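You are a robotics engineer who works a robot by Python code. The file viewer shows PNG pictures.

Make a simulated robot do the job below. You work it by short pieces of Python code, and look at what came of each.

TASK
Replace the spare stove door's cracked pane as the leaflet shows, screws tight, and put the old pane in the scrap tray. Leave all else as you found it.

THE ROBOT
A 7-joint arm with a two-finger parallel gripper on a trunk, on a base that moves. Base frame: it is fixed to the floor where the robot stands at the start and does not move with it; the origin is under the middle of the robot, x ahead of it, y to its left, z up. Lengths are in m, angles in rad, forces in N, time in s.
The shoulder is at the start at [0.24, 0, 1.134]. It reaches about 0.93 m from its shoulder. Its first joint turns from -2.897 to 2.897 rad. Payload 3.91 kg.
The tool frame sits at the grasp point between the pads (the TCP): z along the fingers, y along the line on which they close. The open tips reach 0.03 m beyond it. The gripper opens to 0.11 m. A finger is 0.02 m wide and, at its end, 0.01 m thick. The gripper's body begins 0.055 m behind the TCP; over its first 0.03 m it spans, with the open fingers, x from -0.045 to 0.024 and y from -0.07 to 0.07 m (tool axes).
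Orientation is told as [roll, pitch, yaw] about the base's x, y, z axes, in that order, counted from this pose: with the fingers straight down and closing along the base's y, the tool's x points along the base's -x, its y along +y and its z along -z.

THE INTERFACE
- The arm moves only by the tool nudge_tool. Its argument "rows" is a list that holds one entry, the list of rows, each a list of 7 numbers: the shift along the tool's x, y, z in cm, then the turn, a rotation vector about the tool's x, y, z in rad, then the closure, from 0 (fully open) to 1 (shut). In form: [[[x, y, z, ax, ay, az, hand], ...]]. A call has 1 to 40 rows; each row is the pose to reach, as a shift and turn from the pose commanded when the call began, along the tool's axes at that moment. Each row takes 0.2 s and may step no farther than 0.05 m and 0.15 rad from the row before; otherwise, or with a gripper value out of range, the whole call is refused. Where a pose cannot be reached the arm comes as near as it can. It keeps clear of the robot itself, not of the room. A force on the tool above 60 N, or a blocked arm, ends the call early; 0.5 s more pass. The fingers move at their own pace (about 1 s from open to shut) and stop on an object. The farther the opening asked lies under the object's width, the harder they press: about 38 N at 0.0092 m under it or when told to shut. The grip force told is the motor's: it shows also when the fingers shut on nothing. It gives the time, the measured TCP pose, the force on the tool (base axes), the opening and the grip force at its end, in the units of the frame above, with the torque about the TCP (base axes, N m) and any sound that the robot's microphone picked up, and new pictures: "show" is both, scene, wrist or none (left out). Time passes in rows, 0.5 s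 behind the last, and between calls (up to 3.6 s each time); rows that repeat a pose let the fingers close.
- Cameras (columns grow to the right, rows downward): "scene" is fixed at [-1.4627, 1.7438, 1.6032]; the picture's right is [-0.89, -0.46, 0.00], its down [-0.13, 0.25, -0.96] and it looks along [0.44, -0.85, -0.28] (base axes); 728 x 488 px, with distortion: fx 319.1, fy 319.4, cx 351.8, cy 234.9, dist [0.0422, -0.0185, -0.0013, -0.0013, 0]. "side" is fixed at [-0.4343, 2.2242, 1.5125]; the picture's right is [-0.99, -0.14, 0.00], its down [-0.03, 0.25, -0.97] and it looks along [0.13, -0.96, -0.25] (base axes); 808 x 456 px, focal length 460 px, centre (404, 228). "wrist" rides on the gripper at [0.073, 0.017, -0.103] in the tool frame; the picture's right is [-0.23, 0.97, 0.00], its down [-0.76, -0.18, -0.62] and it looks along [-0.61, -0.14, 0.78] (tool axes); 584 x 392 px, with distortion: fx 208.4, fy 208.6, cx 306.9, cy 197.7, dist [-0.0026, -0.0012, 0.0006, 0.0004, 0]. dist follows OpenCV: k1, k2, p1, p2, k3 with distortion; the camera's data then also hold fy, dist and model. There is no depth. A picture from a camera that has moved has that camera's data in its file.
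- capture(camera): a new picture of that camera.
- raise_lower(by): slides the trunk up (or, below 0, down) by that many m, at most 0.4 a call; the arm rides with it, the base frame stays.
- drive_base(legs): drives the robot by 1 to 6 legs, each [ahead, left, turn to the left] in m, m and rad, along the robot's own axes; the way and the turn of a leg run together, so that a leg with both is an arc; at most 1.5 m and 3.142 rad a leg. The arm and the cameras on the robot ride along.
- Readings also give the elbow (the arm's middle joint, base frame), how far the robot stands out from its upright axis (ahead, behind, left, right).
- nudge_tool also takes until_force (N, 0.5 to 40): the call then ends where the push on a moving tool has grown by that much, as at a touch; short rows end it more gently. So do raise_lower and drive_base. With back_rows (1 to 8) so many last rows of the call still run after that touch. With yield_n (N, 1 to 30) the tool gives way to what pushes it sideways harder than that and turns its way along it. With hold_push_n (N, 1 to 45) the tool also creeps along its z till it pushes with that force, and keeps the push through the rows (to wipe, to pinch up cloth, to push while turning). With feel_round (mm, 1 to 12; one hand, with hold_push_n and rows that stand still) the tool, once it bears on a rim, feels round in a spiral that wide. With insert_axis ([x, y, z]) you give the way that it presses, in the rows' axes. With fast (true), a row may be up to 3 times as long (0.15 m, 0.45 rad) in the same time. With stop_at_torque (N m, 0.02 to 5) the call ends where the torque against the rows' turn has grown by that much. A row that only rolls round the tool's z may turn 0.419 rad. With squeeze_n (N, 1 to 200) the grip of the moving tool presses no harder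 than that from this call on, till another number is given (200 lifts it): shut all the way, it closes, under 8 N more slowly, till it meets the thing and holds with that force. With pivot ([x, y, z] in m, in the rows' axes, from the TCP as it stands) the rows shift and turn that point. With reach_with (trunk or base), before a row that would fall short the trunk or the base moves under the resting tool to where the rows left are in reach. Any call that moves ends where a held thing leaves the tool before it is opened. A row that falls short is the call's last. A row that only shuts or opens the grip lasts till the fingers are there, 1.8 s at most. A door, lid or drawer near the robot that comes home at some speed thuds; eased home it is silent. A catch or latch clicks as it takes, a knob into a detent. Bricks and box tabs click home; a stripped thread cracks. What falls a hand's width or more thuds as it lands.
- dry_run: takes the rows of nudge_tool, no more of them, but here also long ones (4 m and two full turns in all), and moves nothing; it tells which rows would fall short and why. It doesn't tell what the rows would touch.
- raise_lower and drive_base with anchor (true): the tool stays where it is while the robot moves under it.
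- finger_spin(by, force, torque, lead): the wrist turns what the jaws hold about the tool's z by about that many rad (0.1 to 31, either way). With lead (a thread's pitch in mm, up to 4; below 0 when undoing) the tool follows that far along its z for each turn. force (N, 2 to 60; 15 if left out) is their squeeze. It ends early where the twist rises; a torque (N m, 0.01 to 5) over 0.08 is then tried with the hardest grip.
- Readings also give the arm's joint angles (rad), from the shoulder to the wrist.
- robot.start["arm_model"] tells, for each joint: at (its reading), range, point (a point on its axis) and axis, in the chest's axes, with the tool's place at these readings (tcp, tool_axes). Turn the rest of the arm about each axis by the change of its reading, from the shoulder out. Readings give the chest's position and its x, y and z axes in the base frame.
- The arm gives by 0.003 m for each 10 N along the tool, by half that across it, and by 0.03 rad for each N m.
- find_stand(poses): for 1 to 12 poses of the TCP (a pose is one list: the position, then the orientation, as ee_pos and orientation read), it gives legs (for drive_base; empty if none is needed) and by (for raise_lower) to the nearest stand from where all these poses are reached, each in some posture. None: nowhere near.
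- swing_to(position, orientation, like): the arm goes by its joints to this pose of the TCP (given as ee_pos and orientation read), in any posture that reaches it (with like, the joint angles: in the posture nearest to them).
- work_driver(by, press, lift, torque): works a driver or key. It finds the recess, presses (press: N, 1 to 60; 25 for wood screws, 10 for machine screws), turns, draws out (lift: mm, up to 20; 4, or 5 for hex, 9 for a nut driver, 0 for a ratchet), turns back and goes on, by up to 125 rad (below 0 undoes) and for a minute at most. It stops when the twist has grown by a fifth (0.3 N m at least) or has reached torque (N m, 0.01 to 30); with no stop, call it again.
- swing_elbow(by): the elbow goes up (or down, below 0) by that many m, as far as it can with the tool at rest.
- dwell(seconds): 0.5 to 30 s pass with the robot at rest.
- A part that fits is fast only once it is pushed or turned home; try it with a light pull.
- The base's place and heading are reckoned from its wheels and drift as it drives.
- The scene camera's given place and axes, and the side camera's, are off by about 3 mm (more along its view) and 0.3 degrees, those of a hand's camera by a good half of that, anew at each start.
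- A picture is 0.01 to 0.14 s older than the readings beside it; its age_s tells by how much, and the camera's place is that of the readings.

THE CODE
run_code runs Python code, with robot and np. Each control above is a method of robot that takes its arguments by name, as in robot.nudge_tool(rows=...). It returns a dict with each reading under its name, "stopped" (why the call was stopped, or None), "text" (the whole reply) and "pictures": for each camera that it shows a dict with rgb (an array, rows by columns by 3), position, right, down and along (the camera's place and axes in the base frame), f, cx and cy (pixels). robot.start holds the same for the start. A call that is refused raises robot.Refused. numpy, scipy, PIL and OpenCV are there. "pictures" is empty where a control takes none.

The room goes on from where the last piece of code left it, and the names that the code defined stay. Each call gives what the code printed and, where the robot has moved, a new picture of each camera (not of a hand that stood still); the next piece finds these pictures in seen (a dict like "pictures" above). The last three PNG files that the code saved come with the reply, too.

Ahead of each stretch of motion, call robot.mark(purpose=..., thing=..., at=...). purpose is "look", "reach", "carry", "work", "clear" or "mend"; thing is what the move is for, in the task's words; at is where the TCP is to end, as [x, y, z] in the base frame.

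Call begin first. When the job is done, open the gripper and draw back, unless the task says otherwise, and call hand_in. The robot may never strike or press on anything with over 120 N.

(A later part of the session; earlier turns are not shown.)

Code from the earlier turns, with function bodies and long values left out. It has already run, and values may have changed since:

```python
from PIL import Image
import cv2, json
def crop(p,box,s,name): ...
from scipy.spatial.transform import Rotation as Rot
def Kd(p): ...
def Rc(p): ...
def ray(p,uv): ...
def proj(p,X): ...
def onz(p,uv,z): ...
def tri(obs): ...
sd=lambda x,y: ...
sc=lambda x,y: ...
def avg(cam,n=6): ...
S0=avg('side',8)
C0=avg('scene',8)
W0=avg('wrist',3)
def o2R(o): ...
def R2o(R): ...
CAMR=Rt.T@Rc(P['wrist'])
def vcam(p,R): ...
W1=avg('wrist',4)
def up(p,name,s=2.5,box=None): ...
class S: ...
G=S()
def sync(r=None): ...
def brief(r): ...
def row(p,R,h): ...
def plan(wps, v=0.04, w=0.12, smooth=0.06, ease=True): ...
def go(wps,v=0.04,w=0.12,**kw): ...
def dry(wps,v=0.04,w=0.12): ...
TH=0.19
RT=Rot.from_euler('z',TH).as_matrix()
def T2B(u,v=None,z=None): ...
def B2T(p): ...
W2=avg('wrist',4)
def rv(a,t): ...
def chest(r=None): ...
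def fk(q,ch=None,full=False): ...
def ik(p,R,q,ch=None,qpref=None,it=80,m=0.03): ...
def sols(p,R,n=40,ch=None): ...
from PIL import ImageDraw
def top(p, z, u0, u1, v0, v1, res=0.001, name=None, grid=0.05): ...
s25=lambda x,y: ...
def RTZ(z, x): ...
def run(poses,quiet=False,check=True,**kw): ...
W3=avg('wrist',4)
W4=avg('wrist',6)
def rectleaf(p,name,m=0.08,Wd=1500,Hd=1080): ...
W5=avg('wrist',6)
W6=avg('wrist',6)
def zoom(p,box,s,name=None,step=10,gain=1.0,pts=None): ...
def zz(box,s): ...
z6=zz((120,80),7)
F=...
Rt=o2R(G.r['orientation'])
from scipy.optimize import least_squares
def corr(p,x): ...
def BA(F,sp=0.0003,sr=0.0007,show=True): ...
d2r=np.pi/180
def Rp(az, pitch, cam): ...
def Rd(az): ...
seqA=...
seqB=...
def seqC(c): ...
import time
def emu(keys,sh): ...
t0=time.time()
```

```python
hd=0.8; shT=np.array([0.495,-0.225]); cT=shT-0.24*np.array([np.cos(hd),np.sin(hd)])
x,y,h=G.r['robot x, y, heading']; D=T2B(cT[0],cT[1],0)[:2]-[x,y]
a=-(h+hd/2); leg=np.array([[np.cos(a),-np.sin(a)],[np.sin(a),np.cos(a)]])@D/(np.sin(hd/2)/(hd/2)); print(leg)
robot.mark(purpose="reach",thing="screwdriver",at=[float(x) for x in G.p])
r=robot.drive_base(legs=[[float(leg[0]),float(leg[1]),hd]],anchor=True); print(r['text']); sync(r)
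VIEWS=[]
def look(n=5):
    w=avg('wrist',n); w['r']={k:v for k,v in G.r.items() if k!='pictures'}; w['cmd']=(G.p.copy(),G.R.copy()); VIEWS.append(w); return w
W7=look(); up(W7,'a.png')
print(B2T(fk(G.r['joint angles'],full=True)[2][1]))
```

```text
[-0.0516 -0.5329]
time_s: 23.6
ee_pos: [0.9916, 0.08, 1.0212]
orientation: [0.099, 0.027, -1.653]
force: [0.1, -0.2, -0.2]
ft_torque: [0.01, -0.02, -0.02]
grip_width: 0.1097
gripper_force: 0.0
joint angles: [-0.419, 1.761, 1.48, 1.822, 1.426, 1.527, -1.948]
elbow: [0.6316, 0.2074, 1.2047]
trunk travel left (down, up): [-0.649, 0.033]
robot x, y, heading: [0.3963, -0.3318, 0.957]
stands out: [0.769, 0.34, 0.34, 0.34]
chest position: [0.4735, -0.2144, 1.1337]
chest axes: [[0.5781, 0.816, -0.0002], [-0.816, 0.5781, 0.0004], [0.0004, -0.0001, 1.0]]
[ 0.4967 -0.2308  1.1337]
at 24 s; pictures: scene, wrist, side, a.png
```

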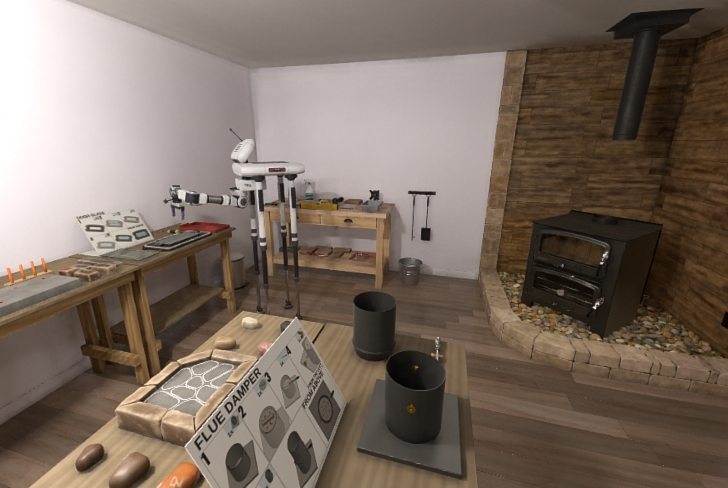

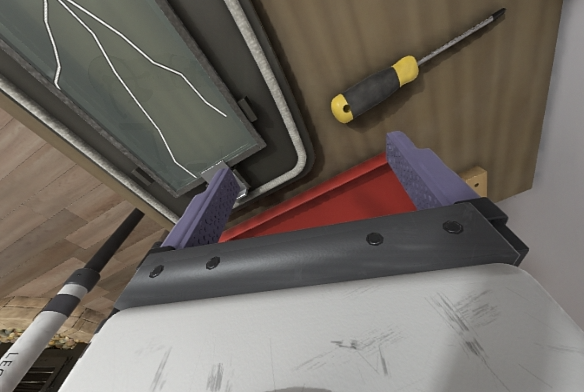

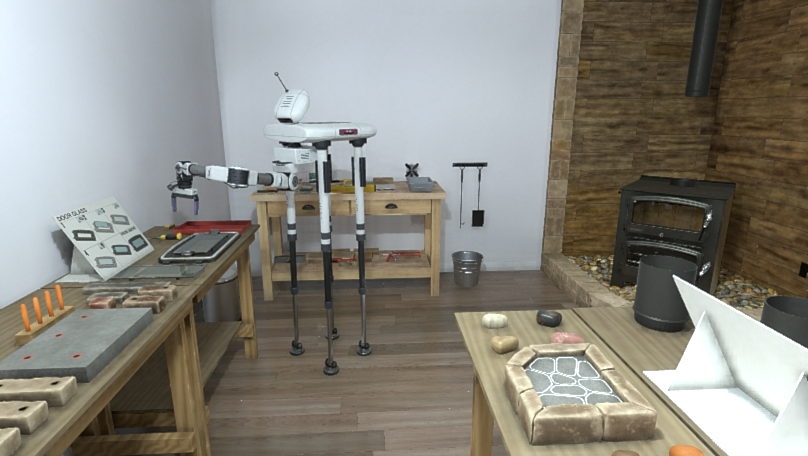

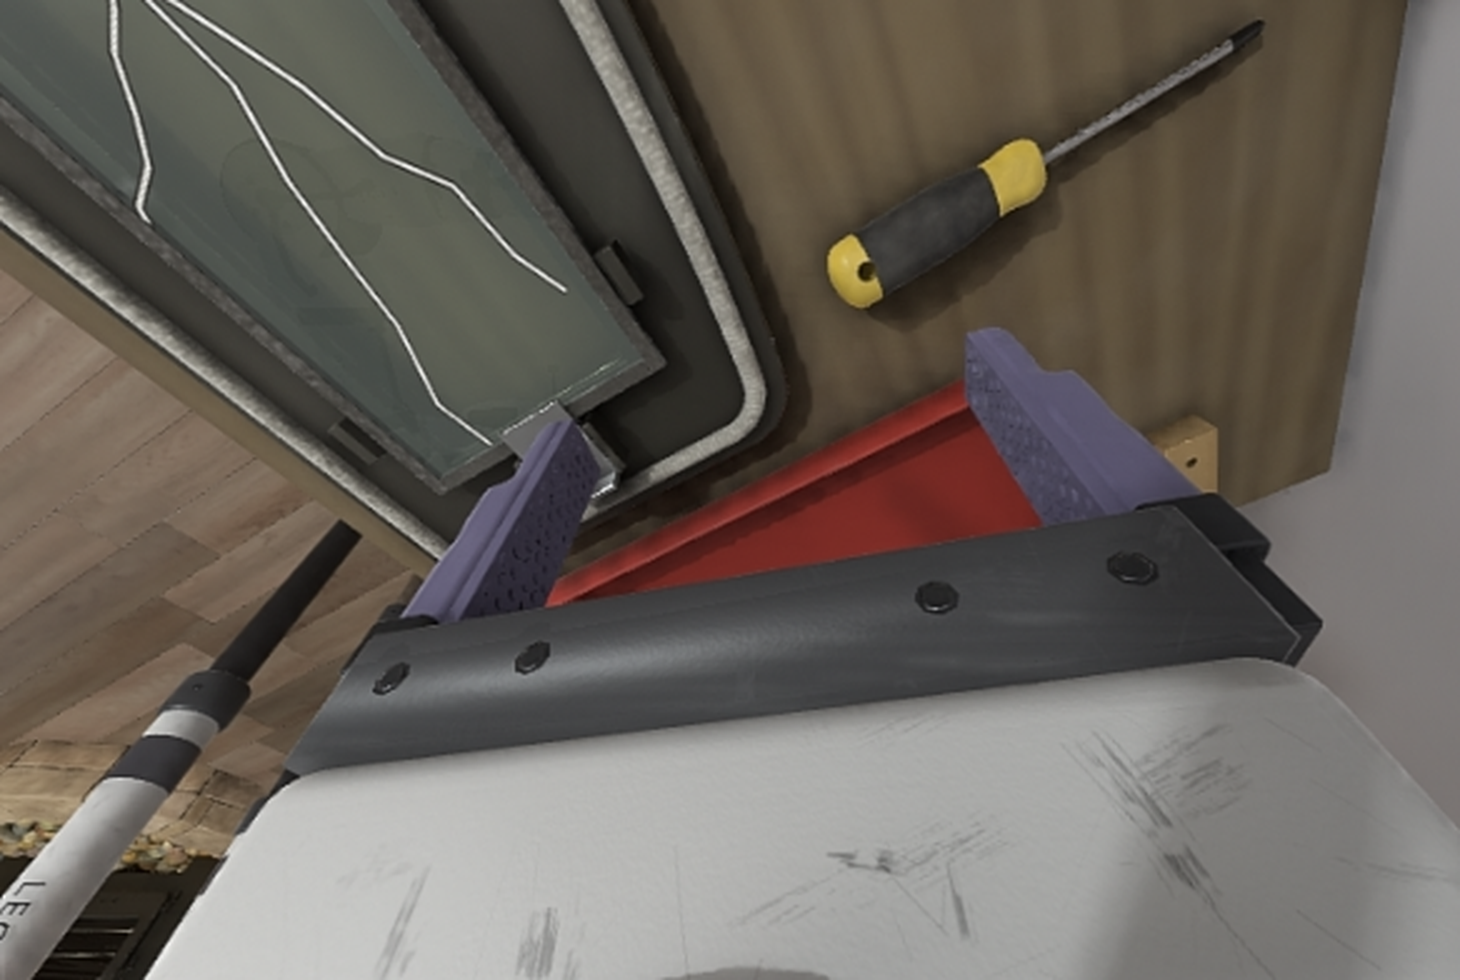

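```python
g6=cv2.cvtColor(W6['rgb'],cv2.COLOR_RGB2GRAY); g7=cv2.cvtColor(W7['rgb'],cv2.COLOR_RGB2GRAY)
feat=[(s25(150,218),0.8775),(z6(750,266),0.8775),(z6(387,578),0.8775),(z6(393,831),0.8775),(z6(1030,471),0.8775),(s25(868,276),0.877),(s25(1043,167),0.862),(s25(1232,53),0.858),(s25(1190,468),0.868),(s25(1329,474),0.846),(s25(980,172),0.862)]
def ncc(a,b,uv,h=7,s=8):
    A=cv2.getRectSubPix(a.astype('f4'),(2*h+1,2*h+1),tuple(map(float,uv))); B=cv2.getRectSubPix(b.astype('f4'),(2*(h+s)+1,)*2,tuple(map(float,uv)))
    k=8; m=cv2.matchTemplate(cv2.resize(B,None,fx=k,fy=k,interpolation=cv2.INTER_CUBIC),cv2.resize(A,None,fx=k,fy=k,interpolation=cv2.INTER_CUBIC),cv2.TM_CCOEFF_NORMED)
    _,mx,_,l=cv2.minMaxLoc(m); return np.array(uv)+np.array(l)/k-s,mx
A=[];B=[]
for uv,z in feat:
    uv2,m=ncc(g6,g7,uv); A.append(onz(W6,uv,z)[:2]);B.append(onz(W7,uv2,z)[:2]); print(uv2-uv,m)
A=np.array(A);B=np.array(B)
f=lambda x:((A@np.array([[np.cos(x[0]),np.sin(x[0])],[-np.sin(x[0]),np.cos(x[0])]])+x[1:])-B).ravel()*1000
s=least_squares(f,[0,0,0],loss='soft_l1'); print(s.x,s.fun.round(1))
DR=Rot.from_euler('z',s.x[0]).as_matrix(); Dt=np.r_[s.x[1:],0]
for w in (W0,W1,W2,W3,W4,W5,W6):
    w['position']=DR@w['position']+Dt
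    for k in ('right','down','along'): w[k]=DR@w[k]
RT=DR@RT; TT=Dt.copy(); TH=TH+s.x[0]
def T2B(u,v=None,z=None): return RT@np.array([u,v,z] if v is not None else u,float)+TT
def B2T(p): return RT.T@(np.array(p,float)-TT)
_top=top
def top(p,*a,**k):
    q=dict(p); q['position']=p['position']-TT; return _top(q,*a,**k)
print(B2T(G.p),B2T(fk(G.r['joint angles'],full=True)[2][1]),B2T(onz(W7,s25(1043,160),0.862)))
```

```text
[-0.625 -0.625] 0.9956150650978088
[-0.5 -1.5] 0.9865127801895142
[-0.125 -1.   ] 0.9896451234817505
[ 0.    -0.875] 0.9903642535209656
[-0.125 -1.625] 0.9922000169754028
[-0.25  -2.125] 0.9906187653541565
[-0.25  -2.875] 0.9927469491958618
[ 0.125 -3.75 ] 0.9769876599311829
[ 0.    -1.875] 0.8659883141517639
[ 0.625 -2.375] 0.9960564374923706
[-0.375 -2.75 ] 0.995252788066864
[-0.0285  0.0069  0.0107] [ 0.1  0.1  0.1 -0.1  0.1  0.   0.5  0.1 -0.2 -0.1 -0.1 -0.1  0.  -0.3 -0.  -0.3  0.1  0.8 -0.8  0.5  0.  -0.3]
[ 0.983  -0.09    1.0212] [ 0.4945 -0.226   1.1337] [ 1.1316 -0.1046  0.862 ]
at 24 s; pictures: none, as the robot has not moved
```

```python
def H(w): return float(np.clip(1-w/0.11,0,1))
def L(p): return [float(x) for x in p]
azD=0.035
Rg=Rp(azD,50*d2r,'top'); cD=T2B(1.061,-0.1085,0.862); pg=cD-0.021*Rg[:,2]
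robot.mark(purpose="reach",thing="screwdriver",at=L(pg))
go([(pg-0.02*Rg[:,2]+[0,0,0.03],Rg,H(0.06))])
W8=look(); up(W8,'a.png')
```

```text
t 26.9 p [1.046, 0.0695, 0.9228] o [-0.004, 0.697, -2.948] F [-0.1, 0.7, 0.3] T [-0.03, 0.01, 0.02] w 0.0592 gf 0.1 q [-0.49, 1.658, 1.77, 2.07, 2.211, 0.935, -1.084] elb [0.6083, 0.2203, 1.1565] stop None
   > joints allow a turn about the tool's z of: [4.538, -2.967]
   err mm [ 0.3  0.4 -0.6] rot [ 0.003  0.002 -0.   ]
at 27 s; pictures: scene, wrist, side, a.png
```

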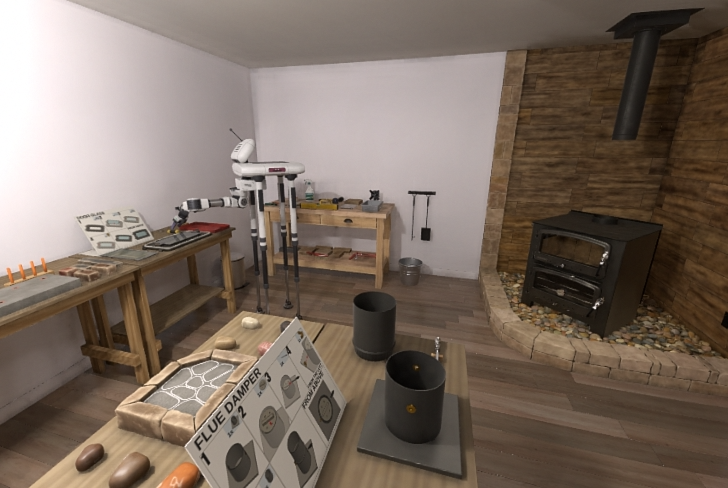

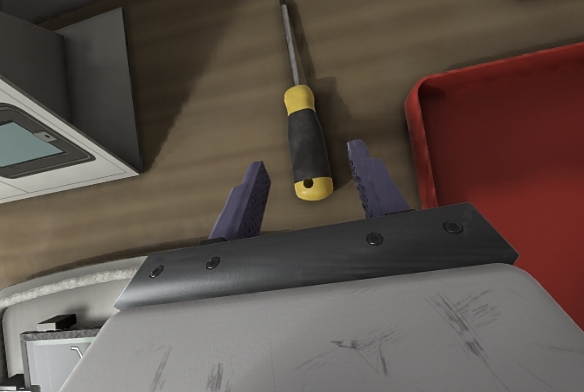

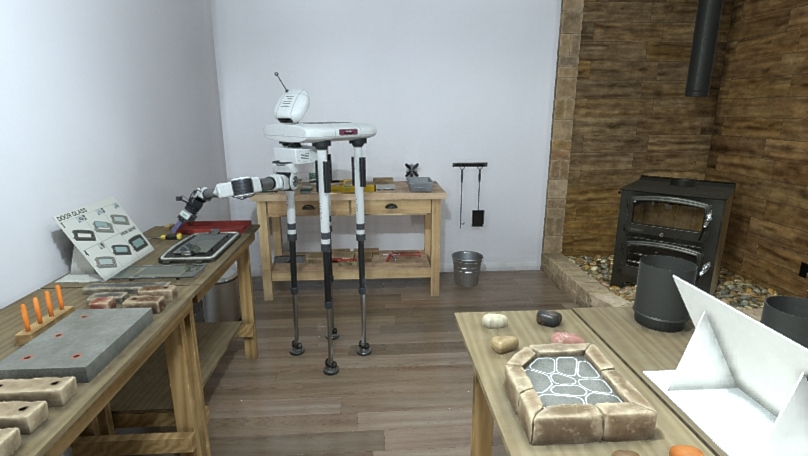

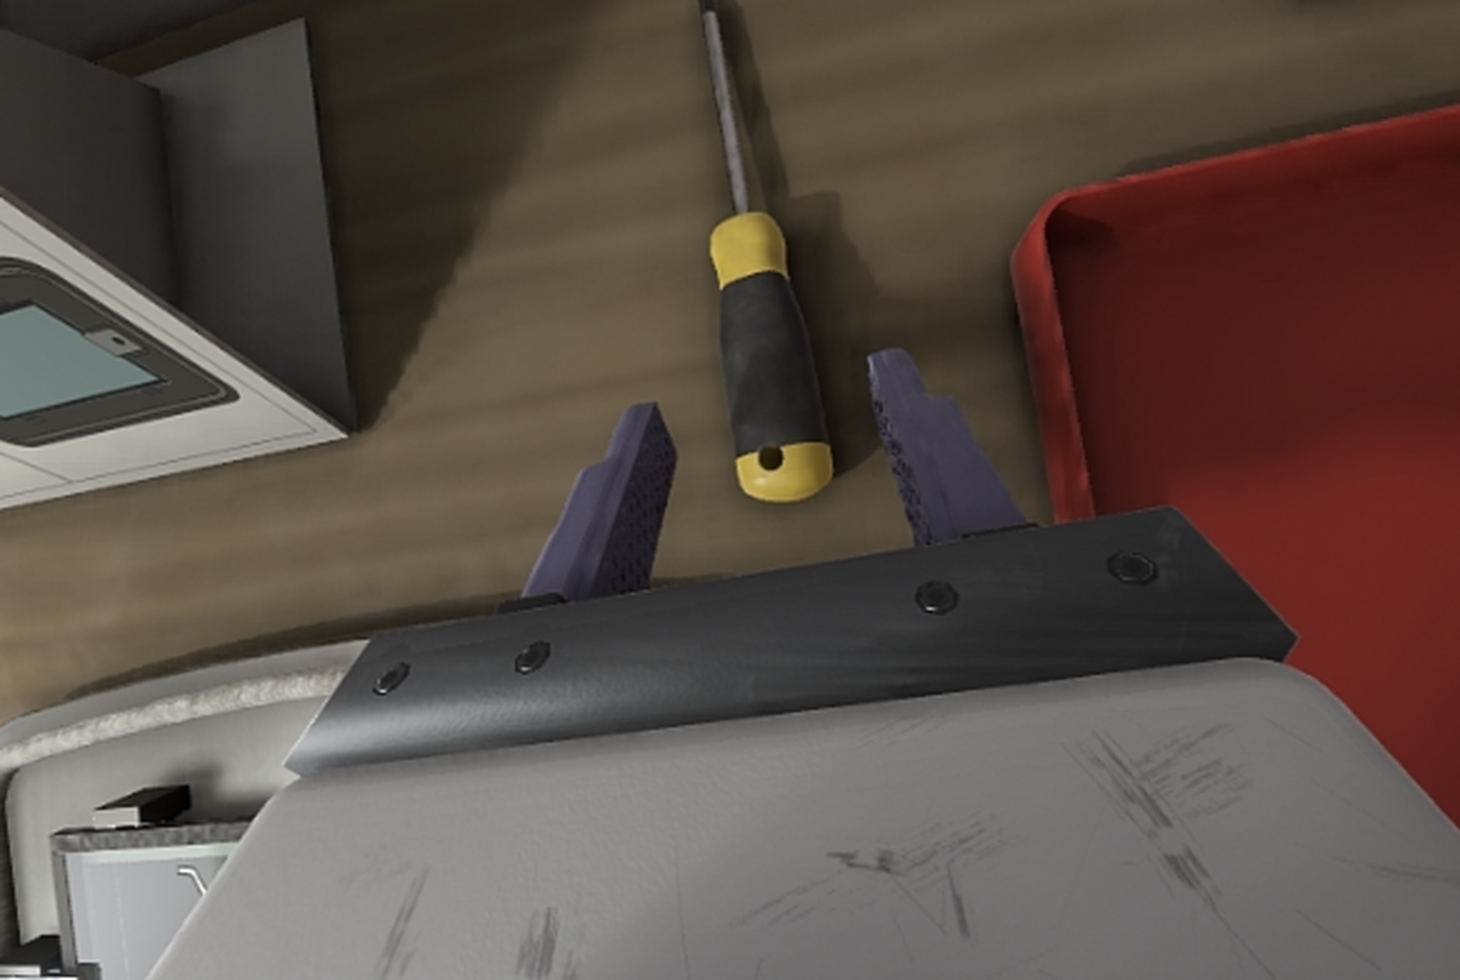

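```python
for n,o in {'hole':[(W8,s25(770,458)),(W7,s25(867,271)),(W6,s25(868,276))],'neck':[(W8,s25(741,213)),(W7,s25(1043,160)),(W5,s25(855,526))],'black':[(W8,s25(709,11)),(W7,s25(1232,43)),(W6,s25(1232,53))],
 'leafBR':[(W8,s25(348,436)),(W5,s25(757,358))],'paneFL':[(W8,s25(51,838)),F['paneFL'][0],F['paneFL'][1]]}.items():
    X,e=tri(o); print(n,B2T(X),e)
print('leaf foot',[B2T(onz(W8,s25(358,431),z)) for z in (0.846,)])
top(W8,0.862,1.0,1.26,-0.16,-0.05,0.0002,None,0.01).rotate(-90,expand=True).save('a.png')
# finger profile in tool frame on the plane x=+0.01
CAMp=np.array([0.073,0.017,-0.103])
Ms=[o2R(w['r']['orientation']).T@Rc(w) for w in VIEWS]+[CAMR,Rt.T@DR.T@Rc(W6)]
CAMR=Rot.from_matrix(Ms).mean().as_matrix(); print(CAMR,[Rot.from_matrix(m@CAMR.T).as_rotvec() for m in Ms])
def tcam(w):
    q=vcam(np.zeros(3),np.eye(3)); q['rgb']=w['rgb']; return q
def toolplane(w,x,y0,y1,z0,z1,res,name):
    ys=np.arange(y0,y1,res); zs=np.arange(z1,z0,-res); Z,Y=np.meshgrid(zs,ys,indexing='ij')
    uv=proj(tcam(w),np.stack([np.full_like(Z,x),Y,Z],-1).reshape(-1,3)).reshape(*Z.shape,2).astype('f4')
    a=np.clip(255*(w['rgb']/255.)**(1/1.5),0,255).astype(np.uint8)
    im=Image.fromarray(cv2.remap(a,uv[...,0],uv[...,1],cv2.INTER_CUBIC)); D=ImageDraw.Draw(im)
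    for z in np.arange(np.ceil(z0*100),z1*100)/100:
        D.text((2,(z1-z)/res-5),'%.2f'%z,fill='yellow')
        for y in np.arange(np.ceil(y0*100),y1*100)/100:
            a,b=(y-y0)/res,(z1-z)/res; D.line([a-2,b,a+2,b],fill='cyan');D.line([a,b-2,a,b+2],fill='cyan'); D.text((a-10,2),'%.2f'%y,fill='yellow')
    im.save(name)
toolplane(W8,0.01,-0.07,0.07,-0.05,0.045,0.0001,'b.png')
zoom(W8,(0,270,130,392),9,'c.png',gain=1.3)
```

```text
hole [ 1.0411 -0.1046  0.88  ] [0.0007, 0.0004, 0.0003]
neck [ 1.131  -0.1046  0.8649] [0.0025, 0.001, 0.0018]
black [ 1.2172 -0.1022  0.8572] [0.002, 0.0012, 0.0009]
leafBR [1.0809 0.0773 0.8571] [0.0015, 0.0015]
paneFL [0.9316 0.2219 0.878 ] [0.001, 0.0018, 0.002]
leaf foot [array([1.0871, 0.0845, 0.846 ])]
[[-0.2275 -0.7615 -0.6069]
 [ 0.9738 -0.1781 -0.1416]
 [-0.0002 -0.6232  0.7821]] [array([ 0.0015, -0.0009,  0.0016]), array([-0.0015,  0.0027,  0.0016]), array([-0.0021, -0.0013, -0.0017]), array([ 0.0021, -0.0005, -0.0015])]
at 27 s; pictures: a.png, b.png, c.png
```

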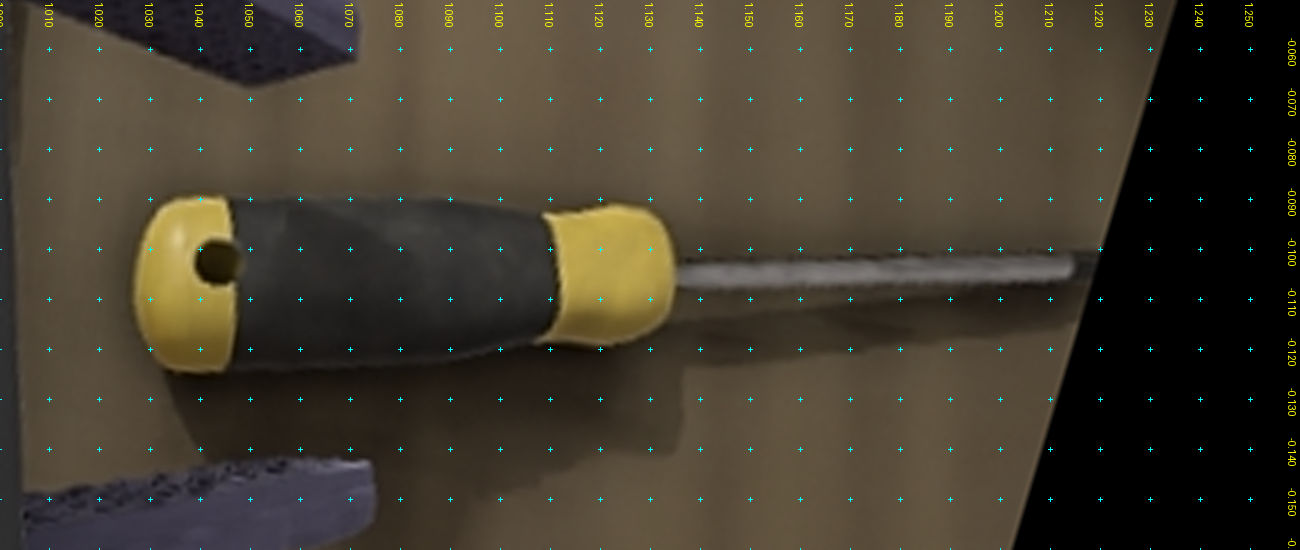

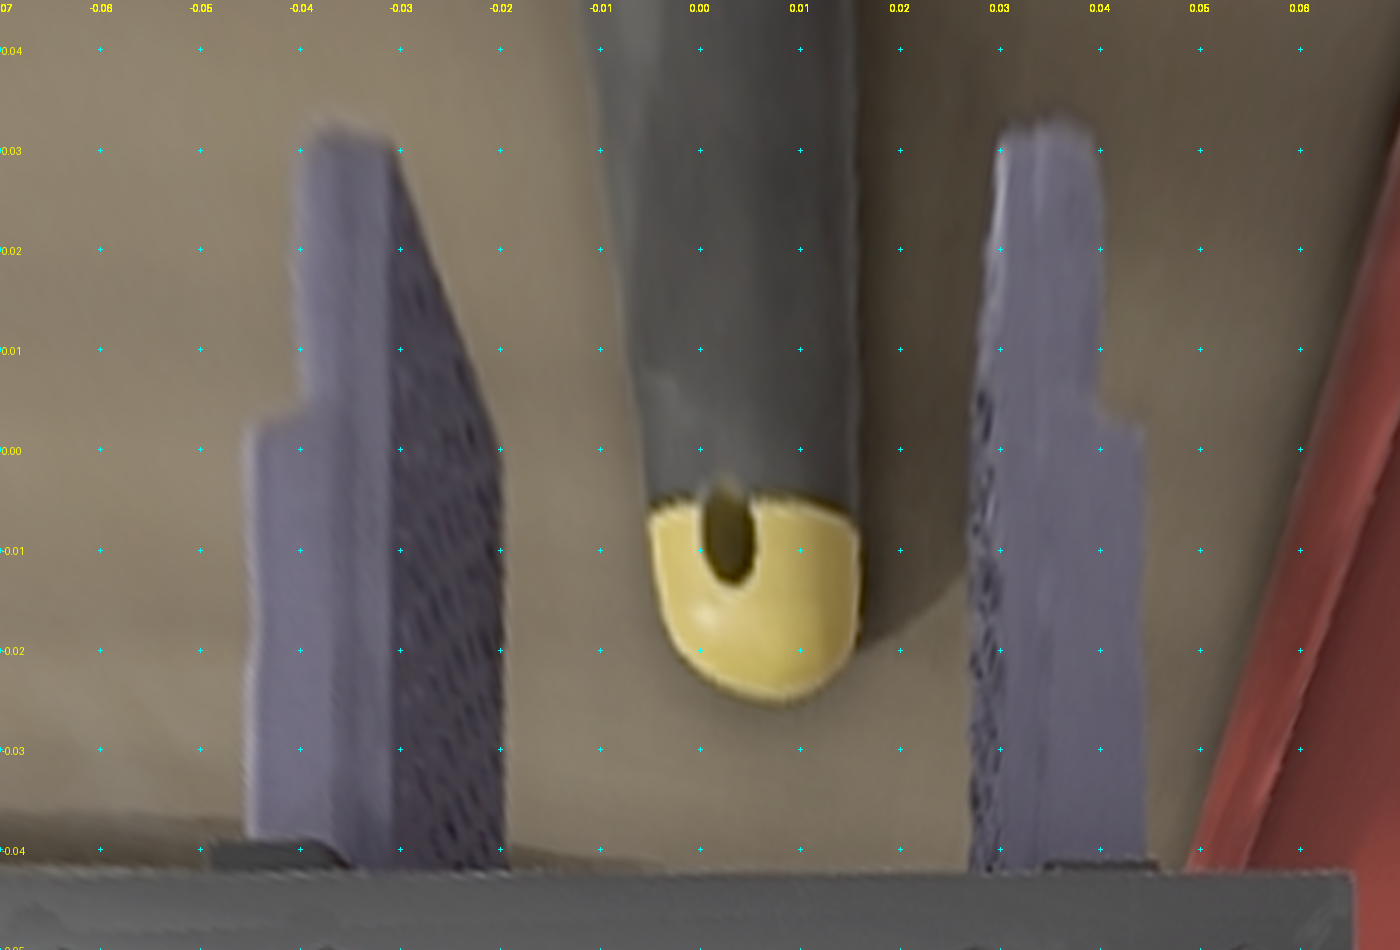

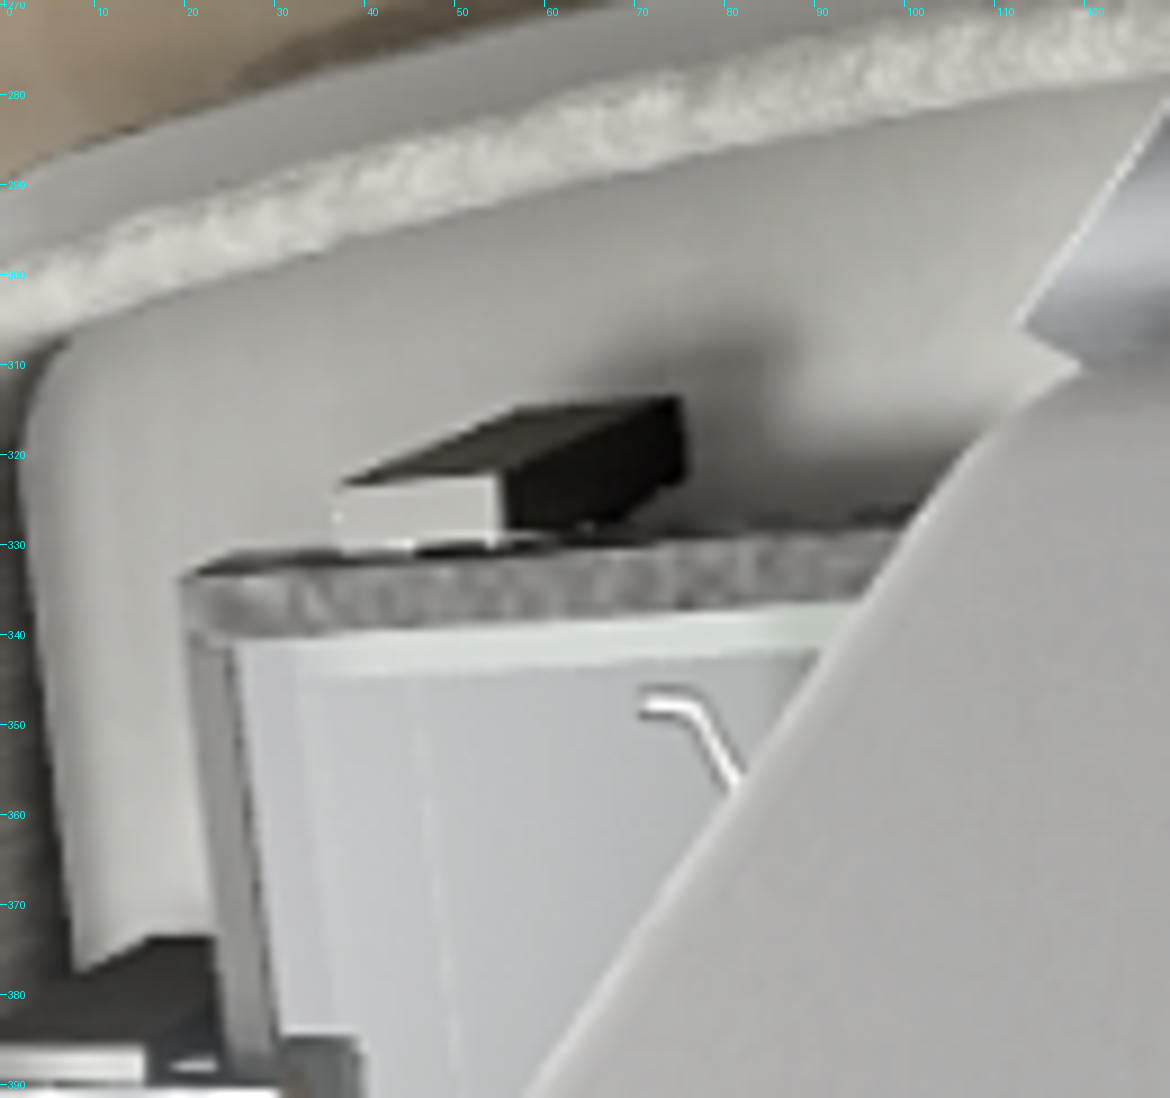

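```python
z8=zz((0,270),9)
def vheight(w,t,b,zt):
    X=onz(w,t,zt); s=least_squares(lambda h:(proj(w,X-[0,0,h[0]])[0]-np.array(b)),[0.01]); return B2T(X),s.x,s.fun
print(vheight(W8,z8(497,473),z8(683,396),0.881),vheight(W8,z8(335,487),z8(520,408),0.881),vheight(W8,z8(181,578),z8(232,553),0.878))
azD=0.025
Rg=Rp(azD,50*d2r,'top'); cD=T2B(1.062,-0.1068,0.8635); pg=cD-0.021*Rg[:,2]
def grip(w,n=1,**kw):
    return run([(G.p,G.R,H(w))]*n,check=False,**kw)
go([(pg,Rg,H(0.055))],v=0.02)
grip(0.0,1)
W9=look(); up(W9,'a.png')
```

```text
(array([0.9434, 0.1699, 0.881 ]), array([0.0169]), array([-0.1111, -0.2591])) (array([0.943 , 0.1937, 0.881 ]), array([0.0163]), array([0.1344, 0.3291])) (array([0.9321, 0.2246, 0.878 ]), array([0.0043]), array([0.1457, 0.3485]))
t 28.3 p [1.0584, 0.0738, 0.882] o [-0.003, 0.698, -2.955] F [0.1, 0.8, -0.1] T [0.01, -0.02, -0.01] w 0.0561 gf 0.0 q [-0.452, 1.593, 1.838, 1.998, 2.29, 0.89, -1.082] elb [0.6203, 0.2172, 1.1343] stop None
   > joints allow a turn about the tool's z of: [4.887, -2.967]
   err mm [-0.6  0.2  2.4] rot [0.002 0.001 0.002]
t 29.3 p [1.0584, 0.0737, 0.8821] o [-0.003, 0.698, -2.955] F [0.6, 0.8, 0.4] T [0.0, 0.03, 0.03] w 0.032 gf 38.3 q [-0.452, 1.593, 1.838, 1.998, 2.29, 0.89, -1.082] elb [0.6203, 0.2172, 1.1343] stop None
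   > mean force: [0.08, 0.02, -0.3]
   > joints allow a turn about the tool's z of: [4.887, -2.967]
   err mm [-0.6  0.1  2.5] rot [0.002 0.001 0.002]
at 29 s; pictures: scene, wrist, side, a.png
```

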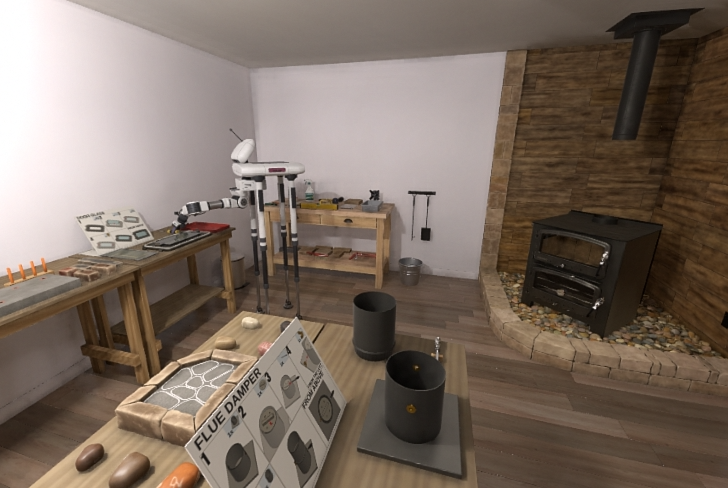

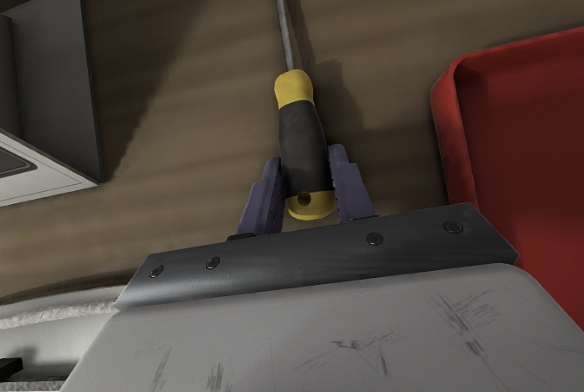

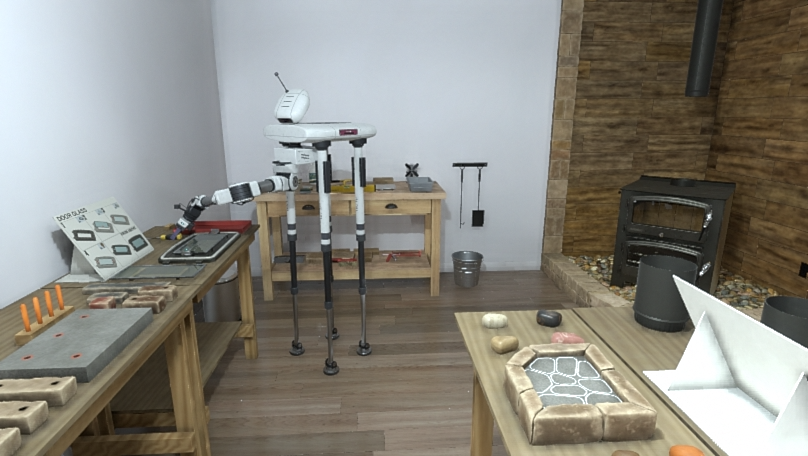

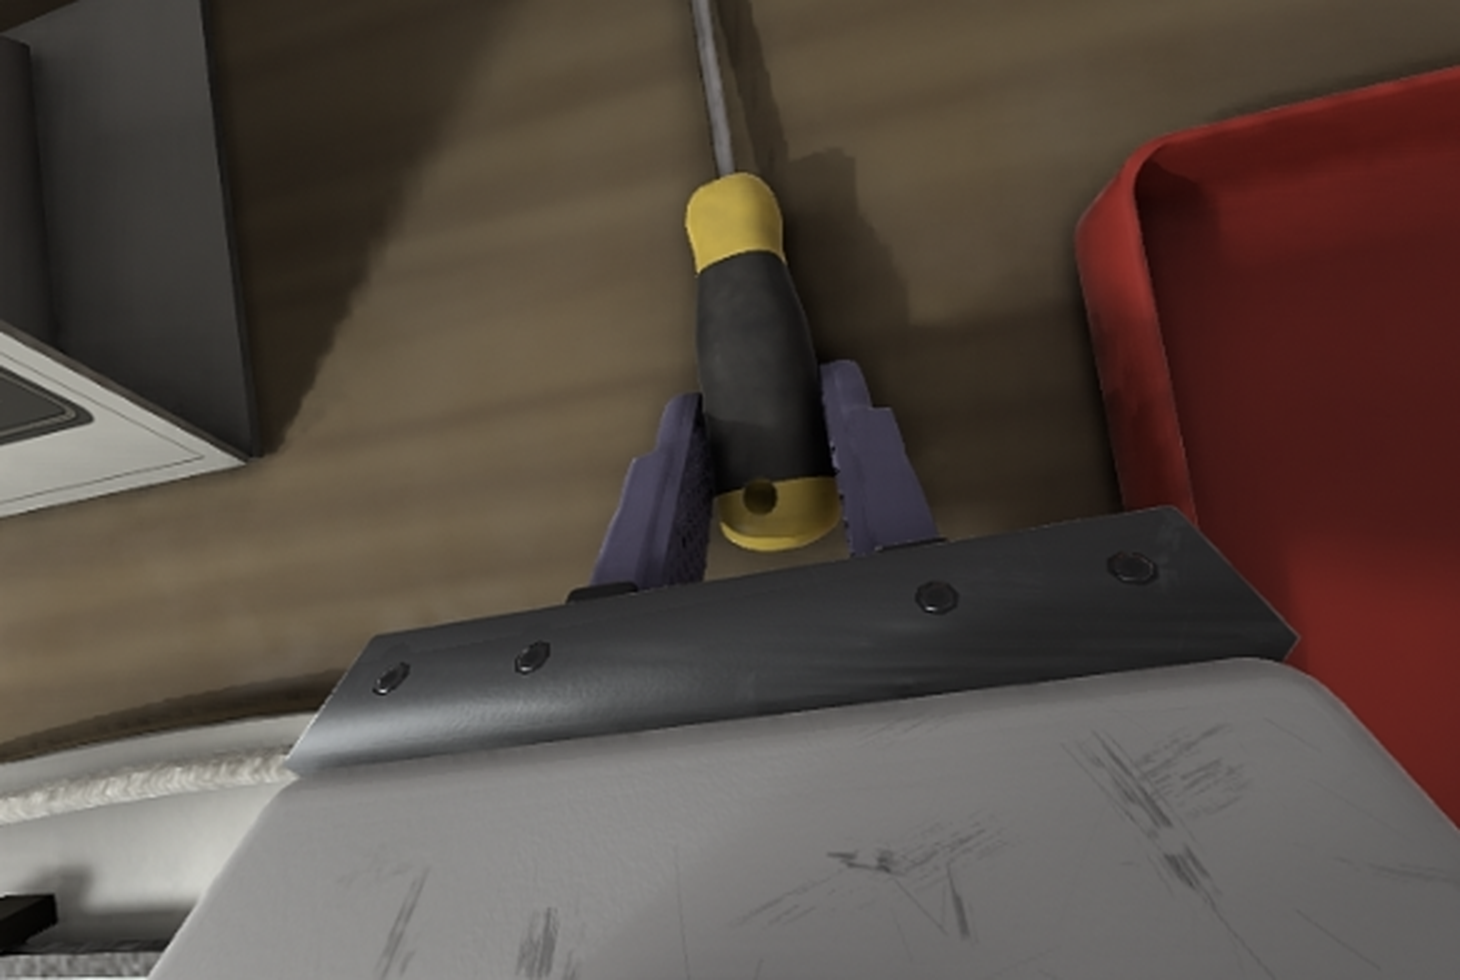

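```python
def meas(w):
    R1=o2R(w['r']['orientation']); R2=Rc(w)@CAMR.T; R=Rot.from_matrix([R1,R2]).mean().as_matrix()
    return 0.5*(np.array(w['r']['ee_pos'])+w['position']-R2@CAMp),R
def blend(w,k=0.6):
    p,R=meas(w); G.p=G.p+k*(p-G.p); G.R=Rot.from_rotvec(k*Rot.from_matrix(R@G.R.T).as_rotvec()).as_matrix()@G.R
blend(W9); HOME_DRV=(G.p.copy(),G.R.copy()); print(B2T(G.p))
Re=Rp(0,50*d2r,'top'); pe=T2B(0.6905,0.338,B2T(G.p)[2])
robot.mark(purpose="carry",thing="screwdriver",at=L(pe))
go([(T2B(1.035,-0.105,0.945),None,1),(T2B(0.80,0.10,0.97),Re,1),(pe+[0,0,0.055],Re,1)])
W10=look(); blend(W10); up(W10,'a.png')
top(W10,0.847,0.66,0.92,0.22,0.44,0.00025,'b.png',0.02)
```

```text
[ 1.0484 -0.1069  0.881 ]
t 33.4 p [0.6357, 0.4577, 0.9359] o [0.005, 0.702, -2.979] F [-0.4, -0.9, -0.5] T [0.0, 0.07, 0.0] w 0.032 gf 38.1 q [-1.419, 1.532, 1.635, 1.515, 1.087, 0.998, 0.866] elb [0.2968, 0.1416, 1.1163] stop None
   > joints allow a turn about the tool's z of: [2.094, -4.712]
   err mm [ 1.7  2.3 -0.1] rot [-0.003 -0.004 -0.002]
at 33 s; pictures: scene, wrist, side, a.png, b.png
```

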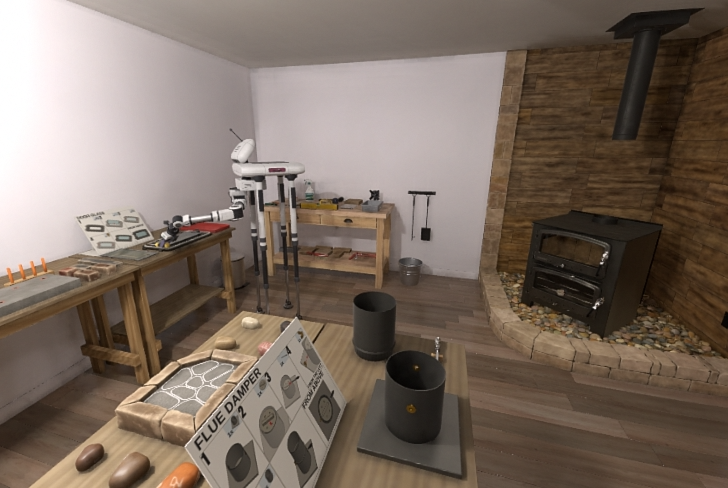

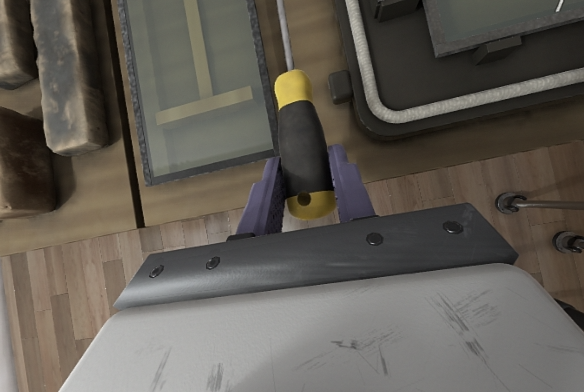

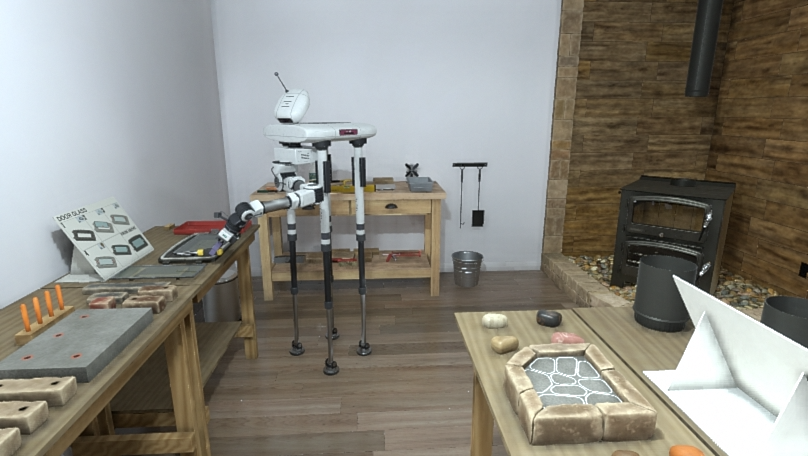

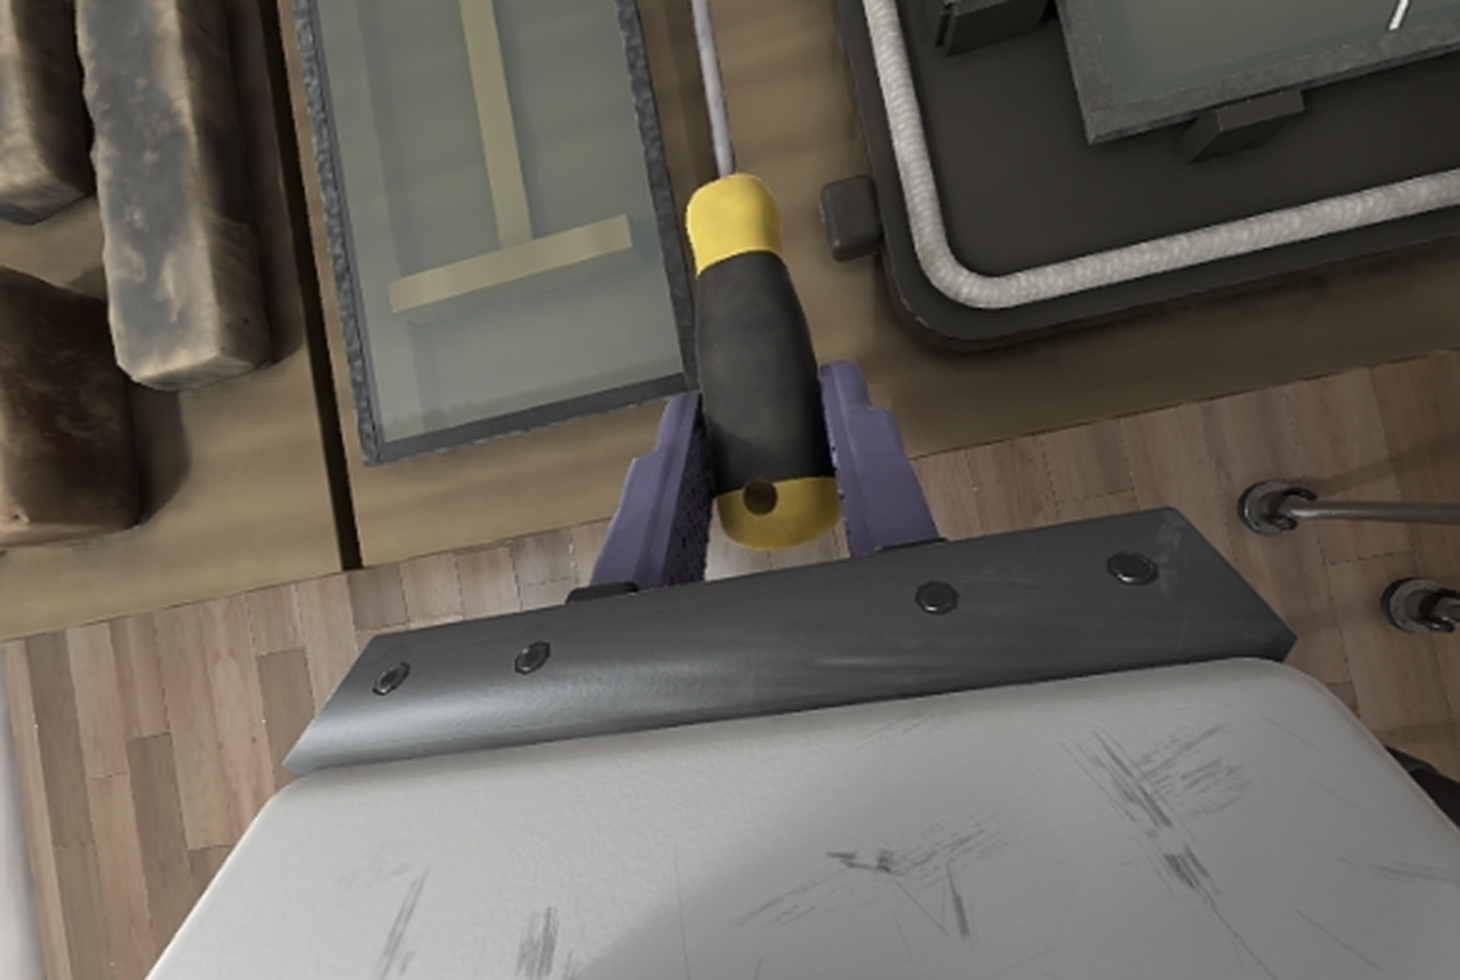

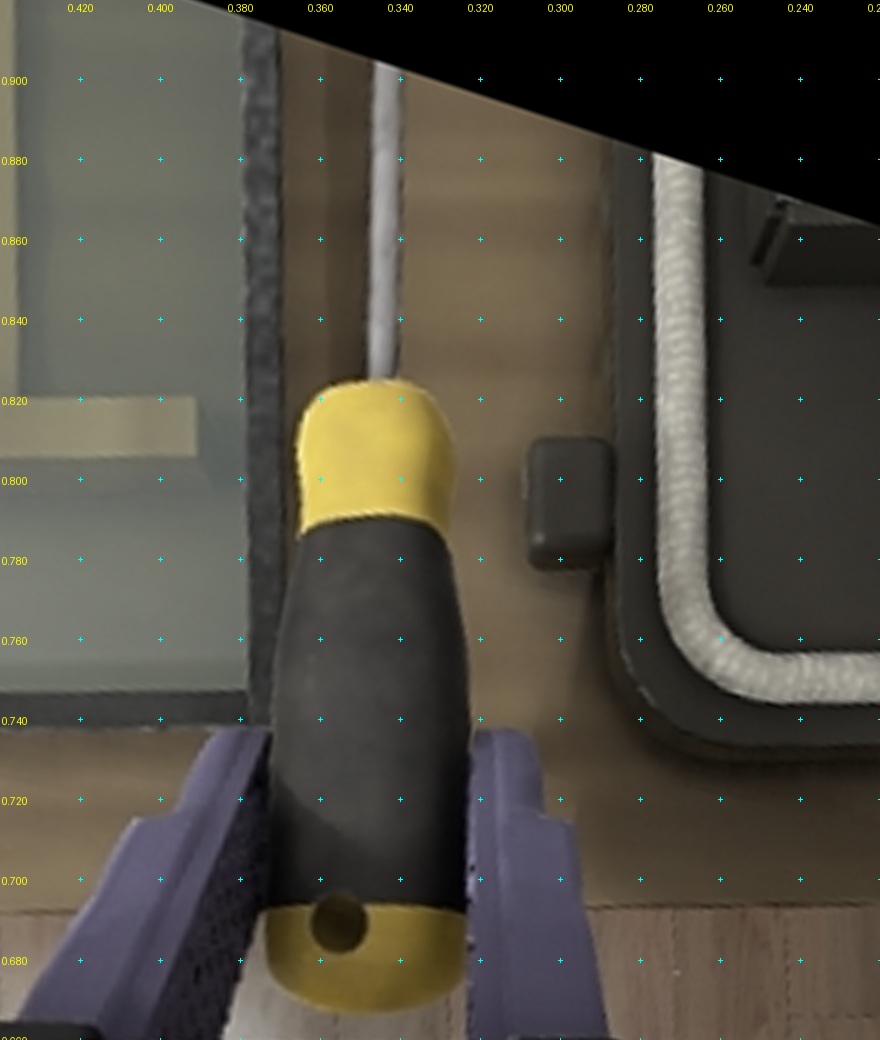

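```python
pe=T2B(0.696,0.333,0.881)
go([(pe+[0,0,0.008],Re,1)],v=0.025,quiet=True)
run(plan([(pe-[0,0,0.003],Re,1)],v=0.0015,ease=False),until_force=2.0)
print(B2T(G.p))
W11=look(); up(W11,'a.png')
zoom(W10,(360,0,584,150),6,'b.png',gain=1.8)
```

```text
t 36.4 p [0.6404, 0.4523, 0.8827] o [-0.003, 0.698, -2.985] F [0.7, 0.5, -0.2] T [-0.01, -0.05, -0.01] w 0.032 gf 38.1 q [-1.414, 1.463, 1.698, 1.515, 1.145, 0.93, 0.892] elb [0.3021, 0.1425, 1.0917] stop stopped in row 7: the force on the tool changed by as much as was asked; the commanded pose now lies on the row's line, as far along as the tool got
   > joints allow a turn about the tool's z of: [2.094, -4.712]
   > stopped in row 7: the force on the tool changed by as much as was asked; the commanded pose now lies on the row's line, as far along as the tool got
   err mm [0. 0. 0.] rot [0. 0. 0.]
[0.6963 0.334  0.8827]
at 36 s; pictures: scene, wrist, side, a.png, b.png
```

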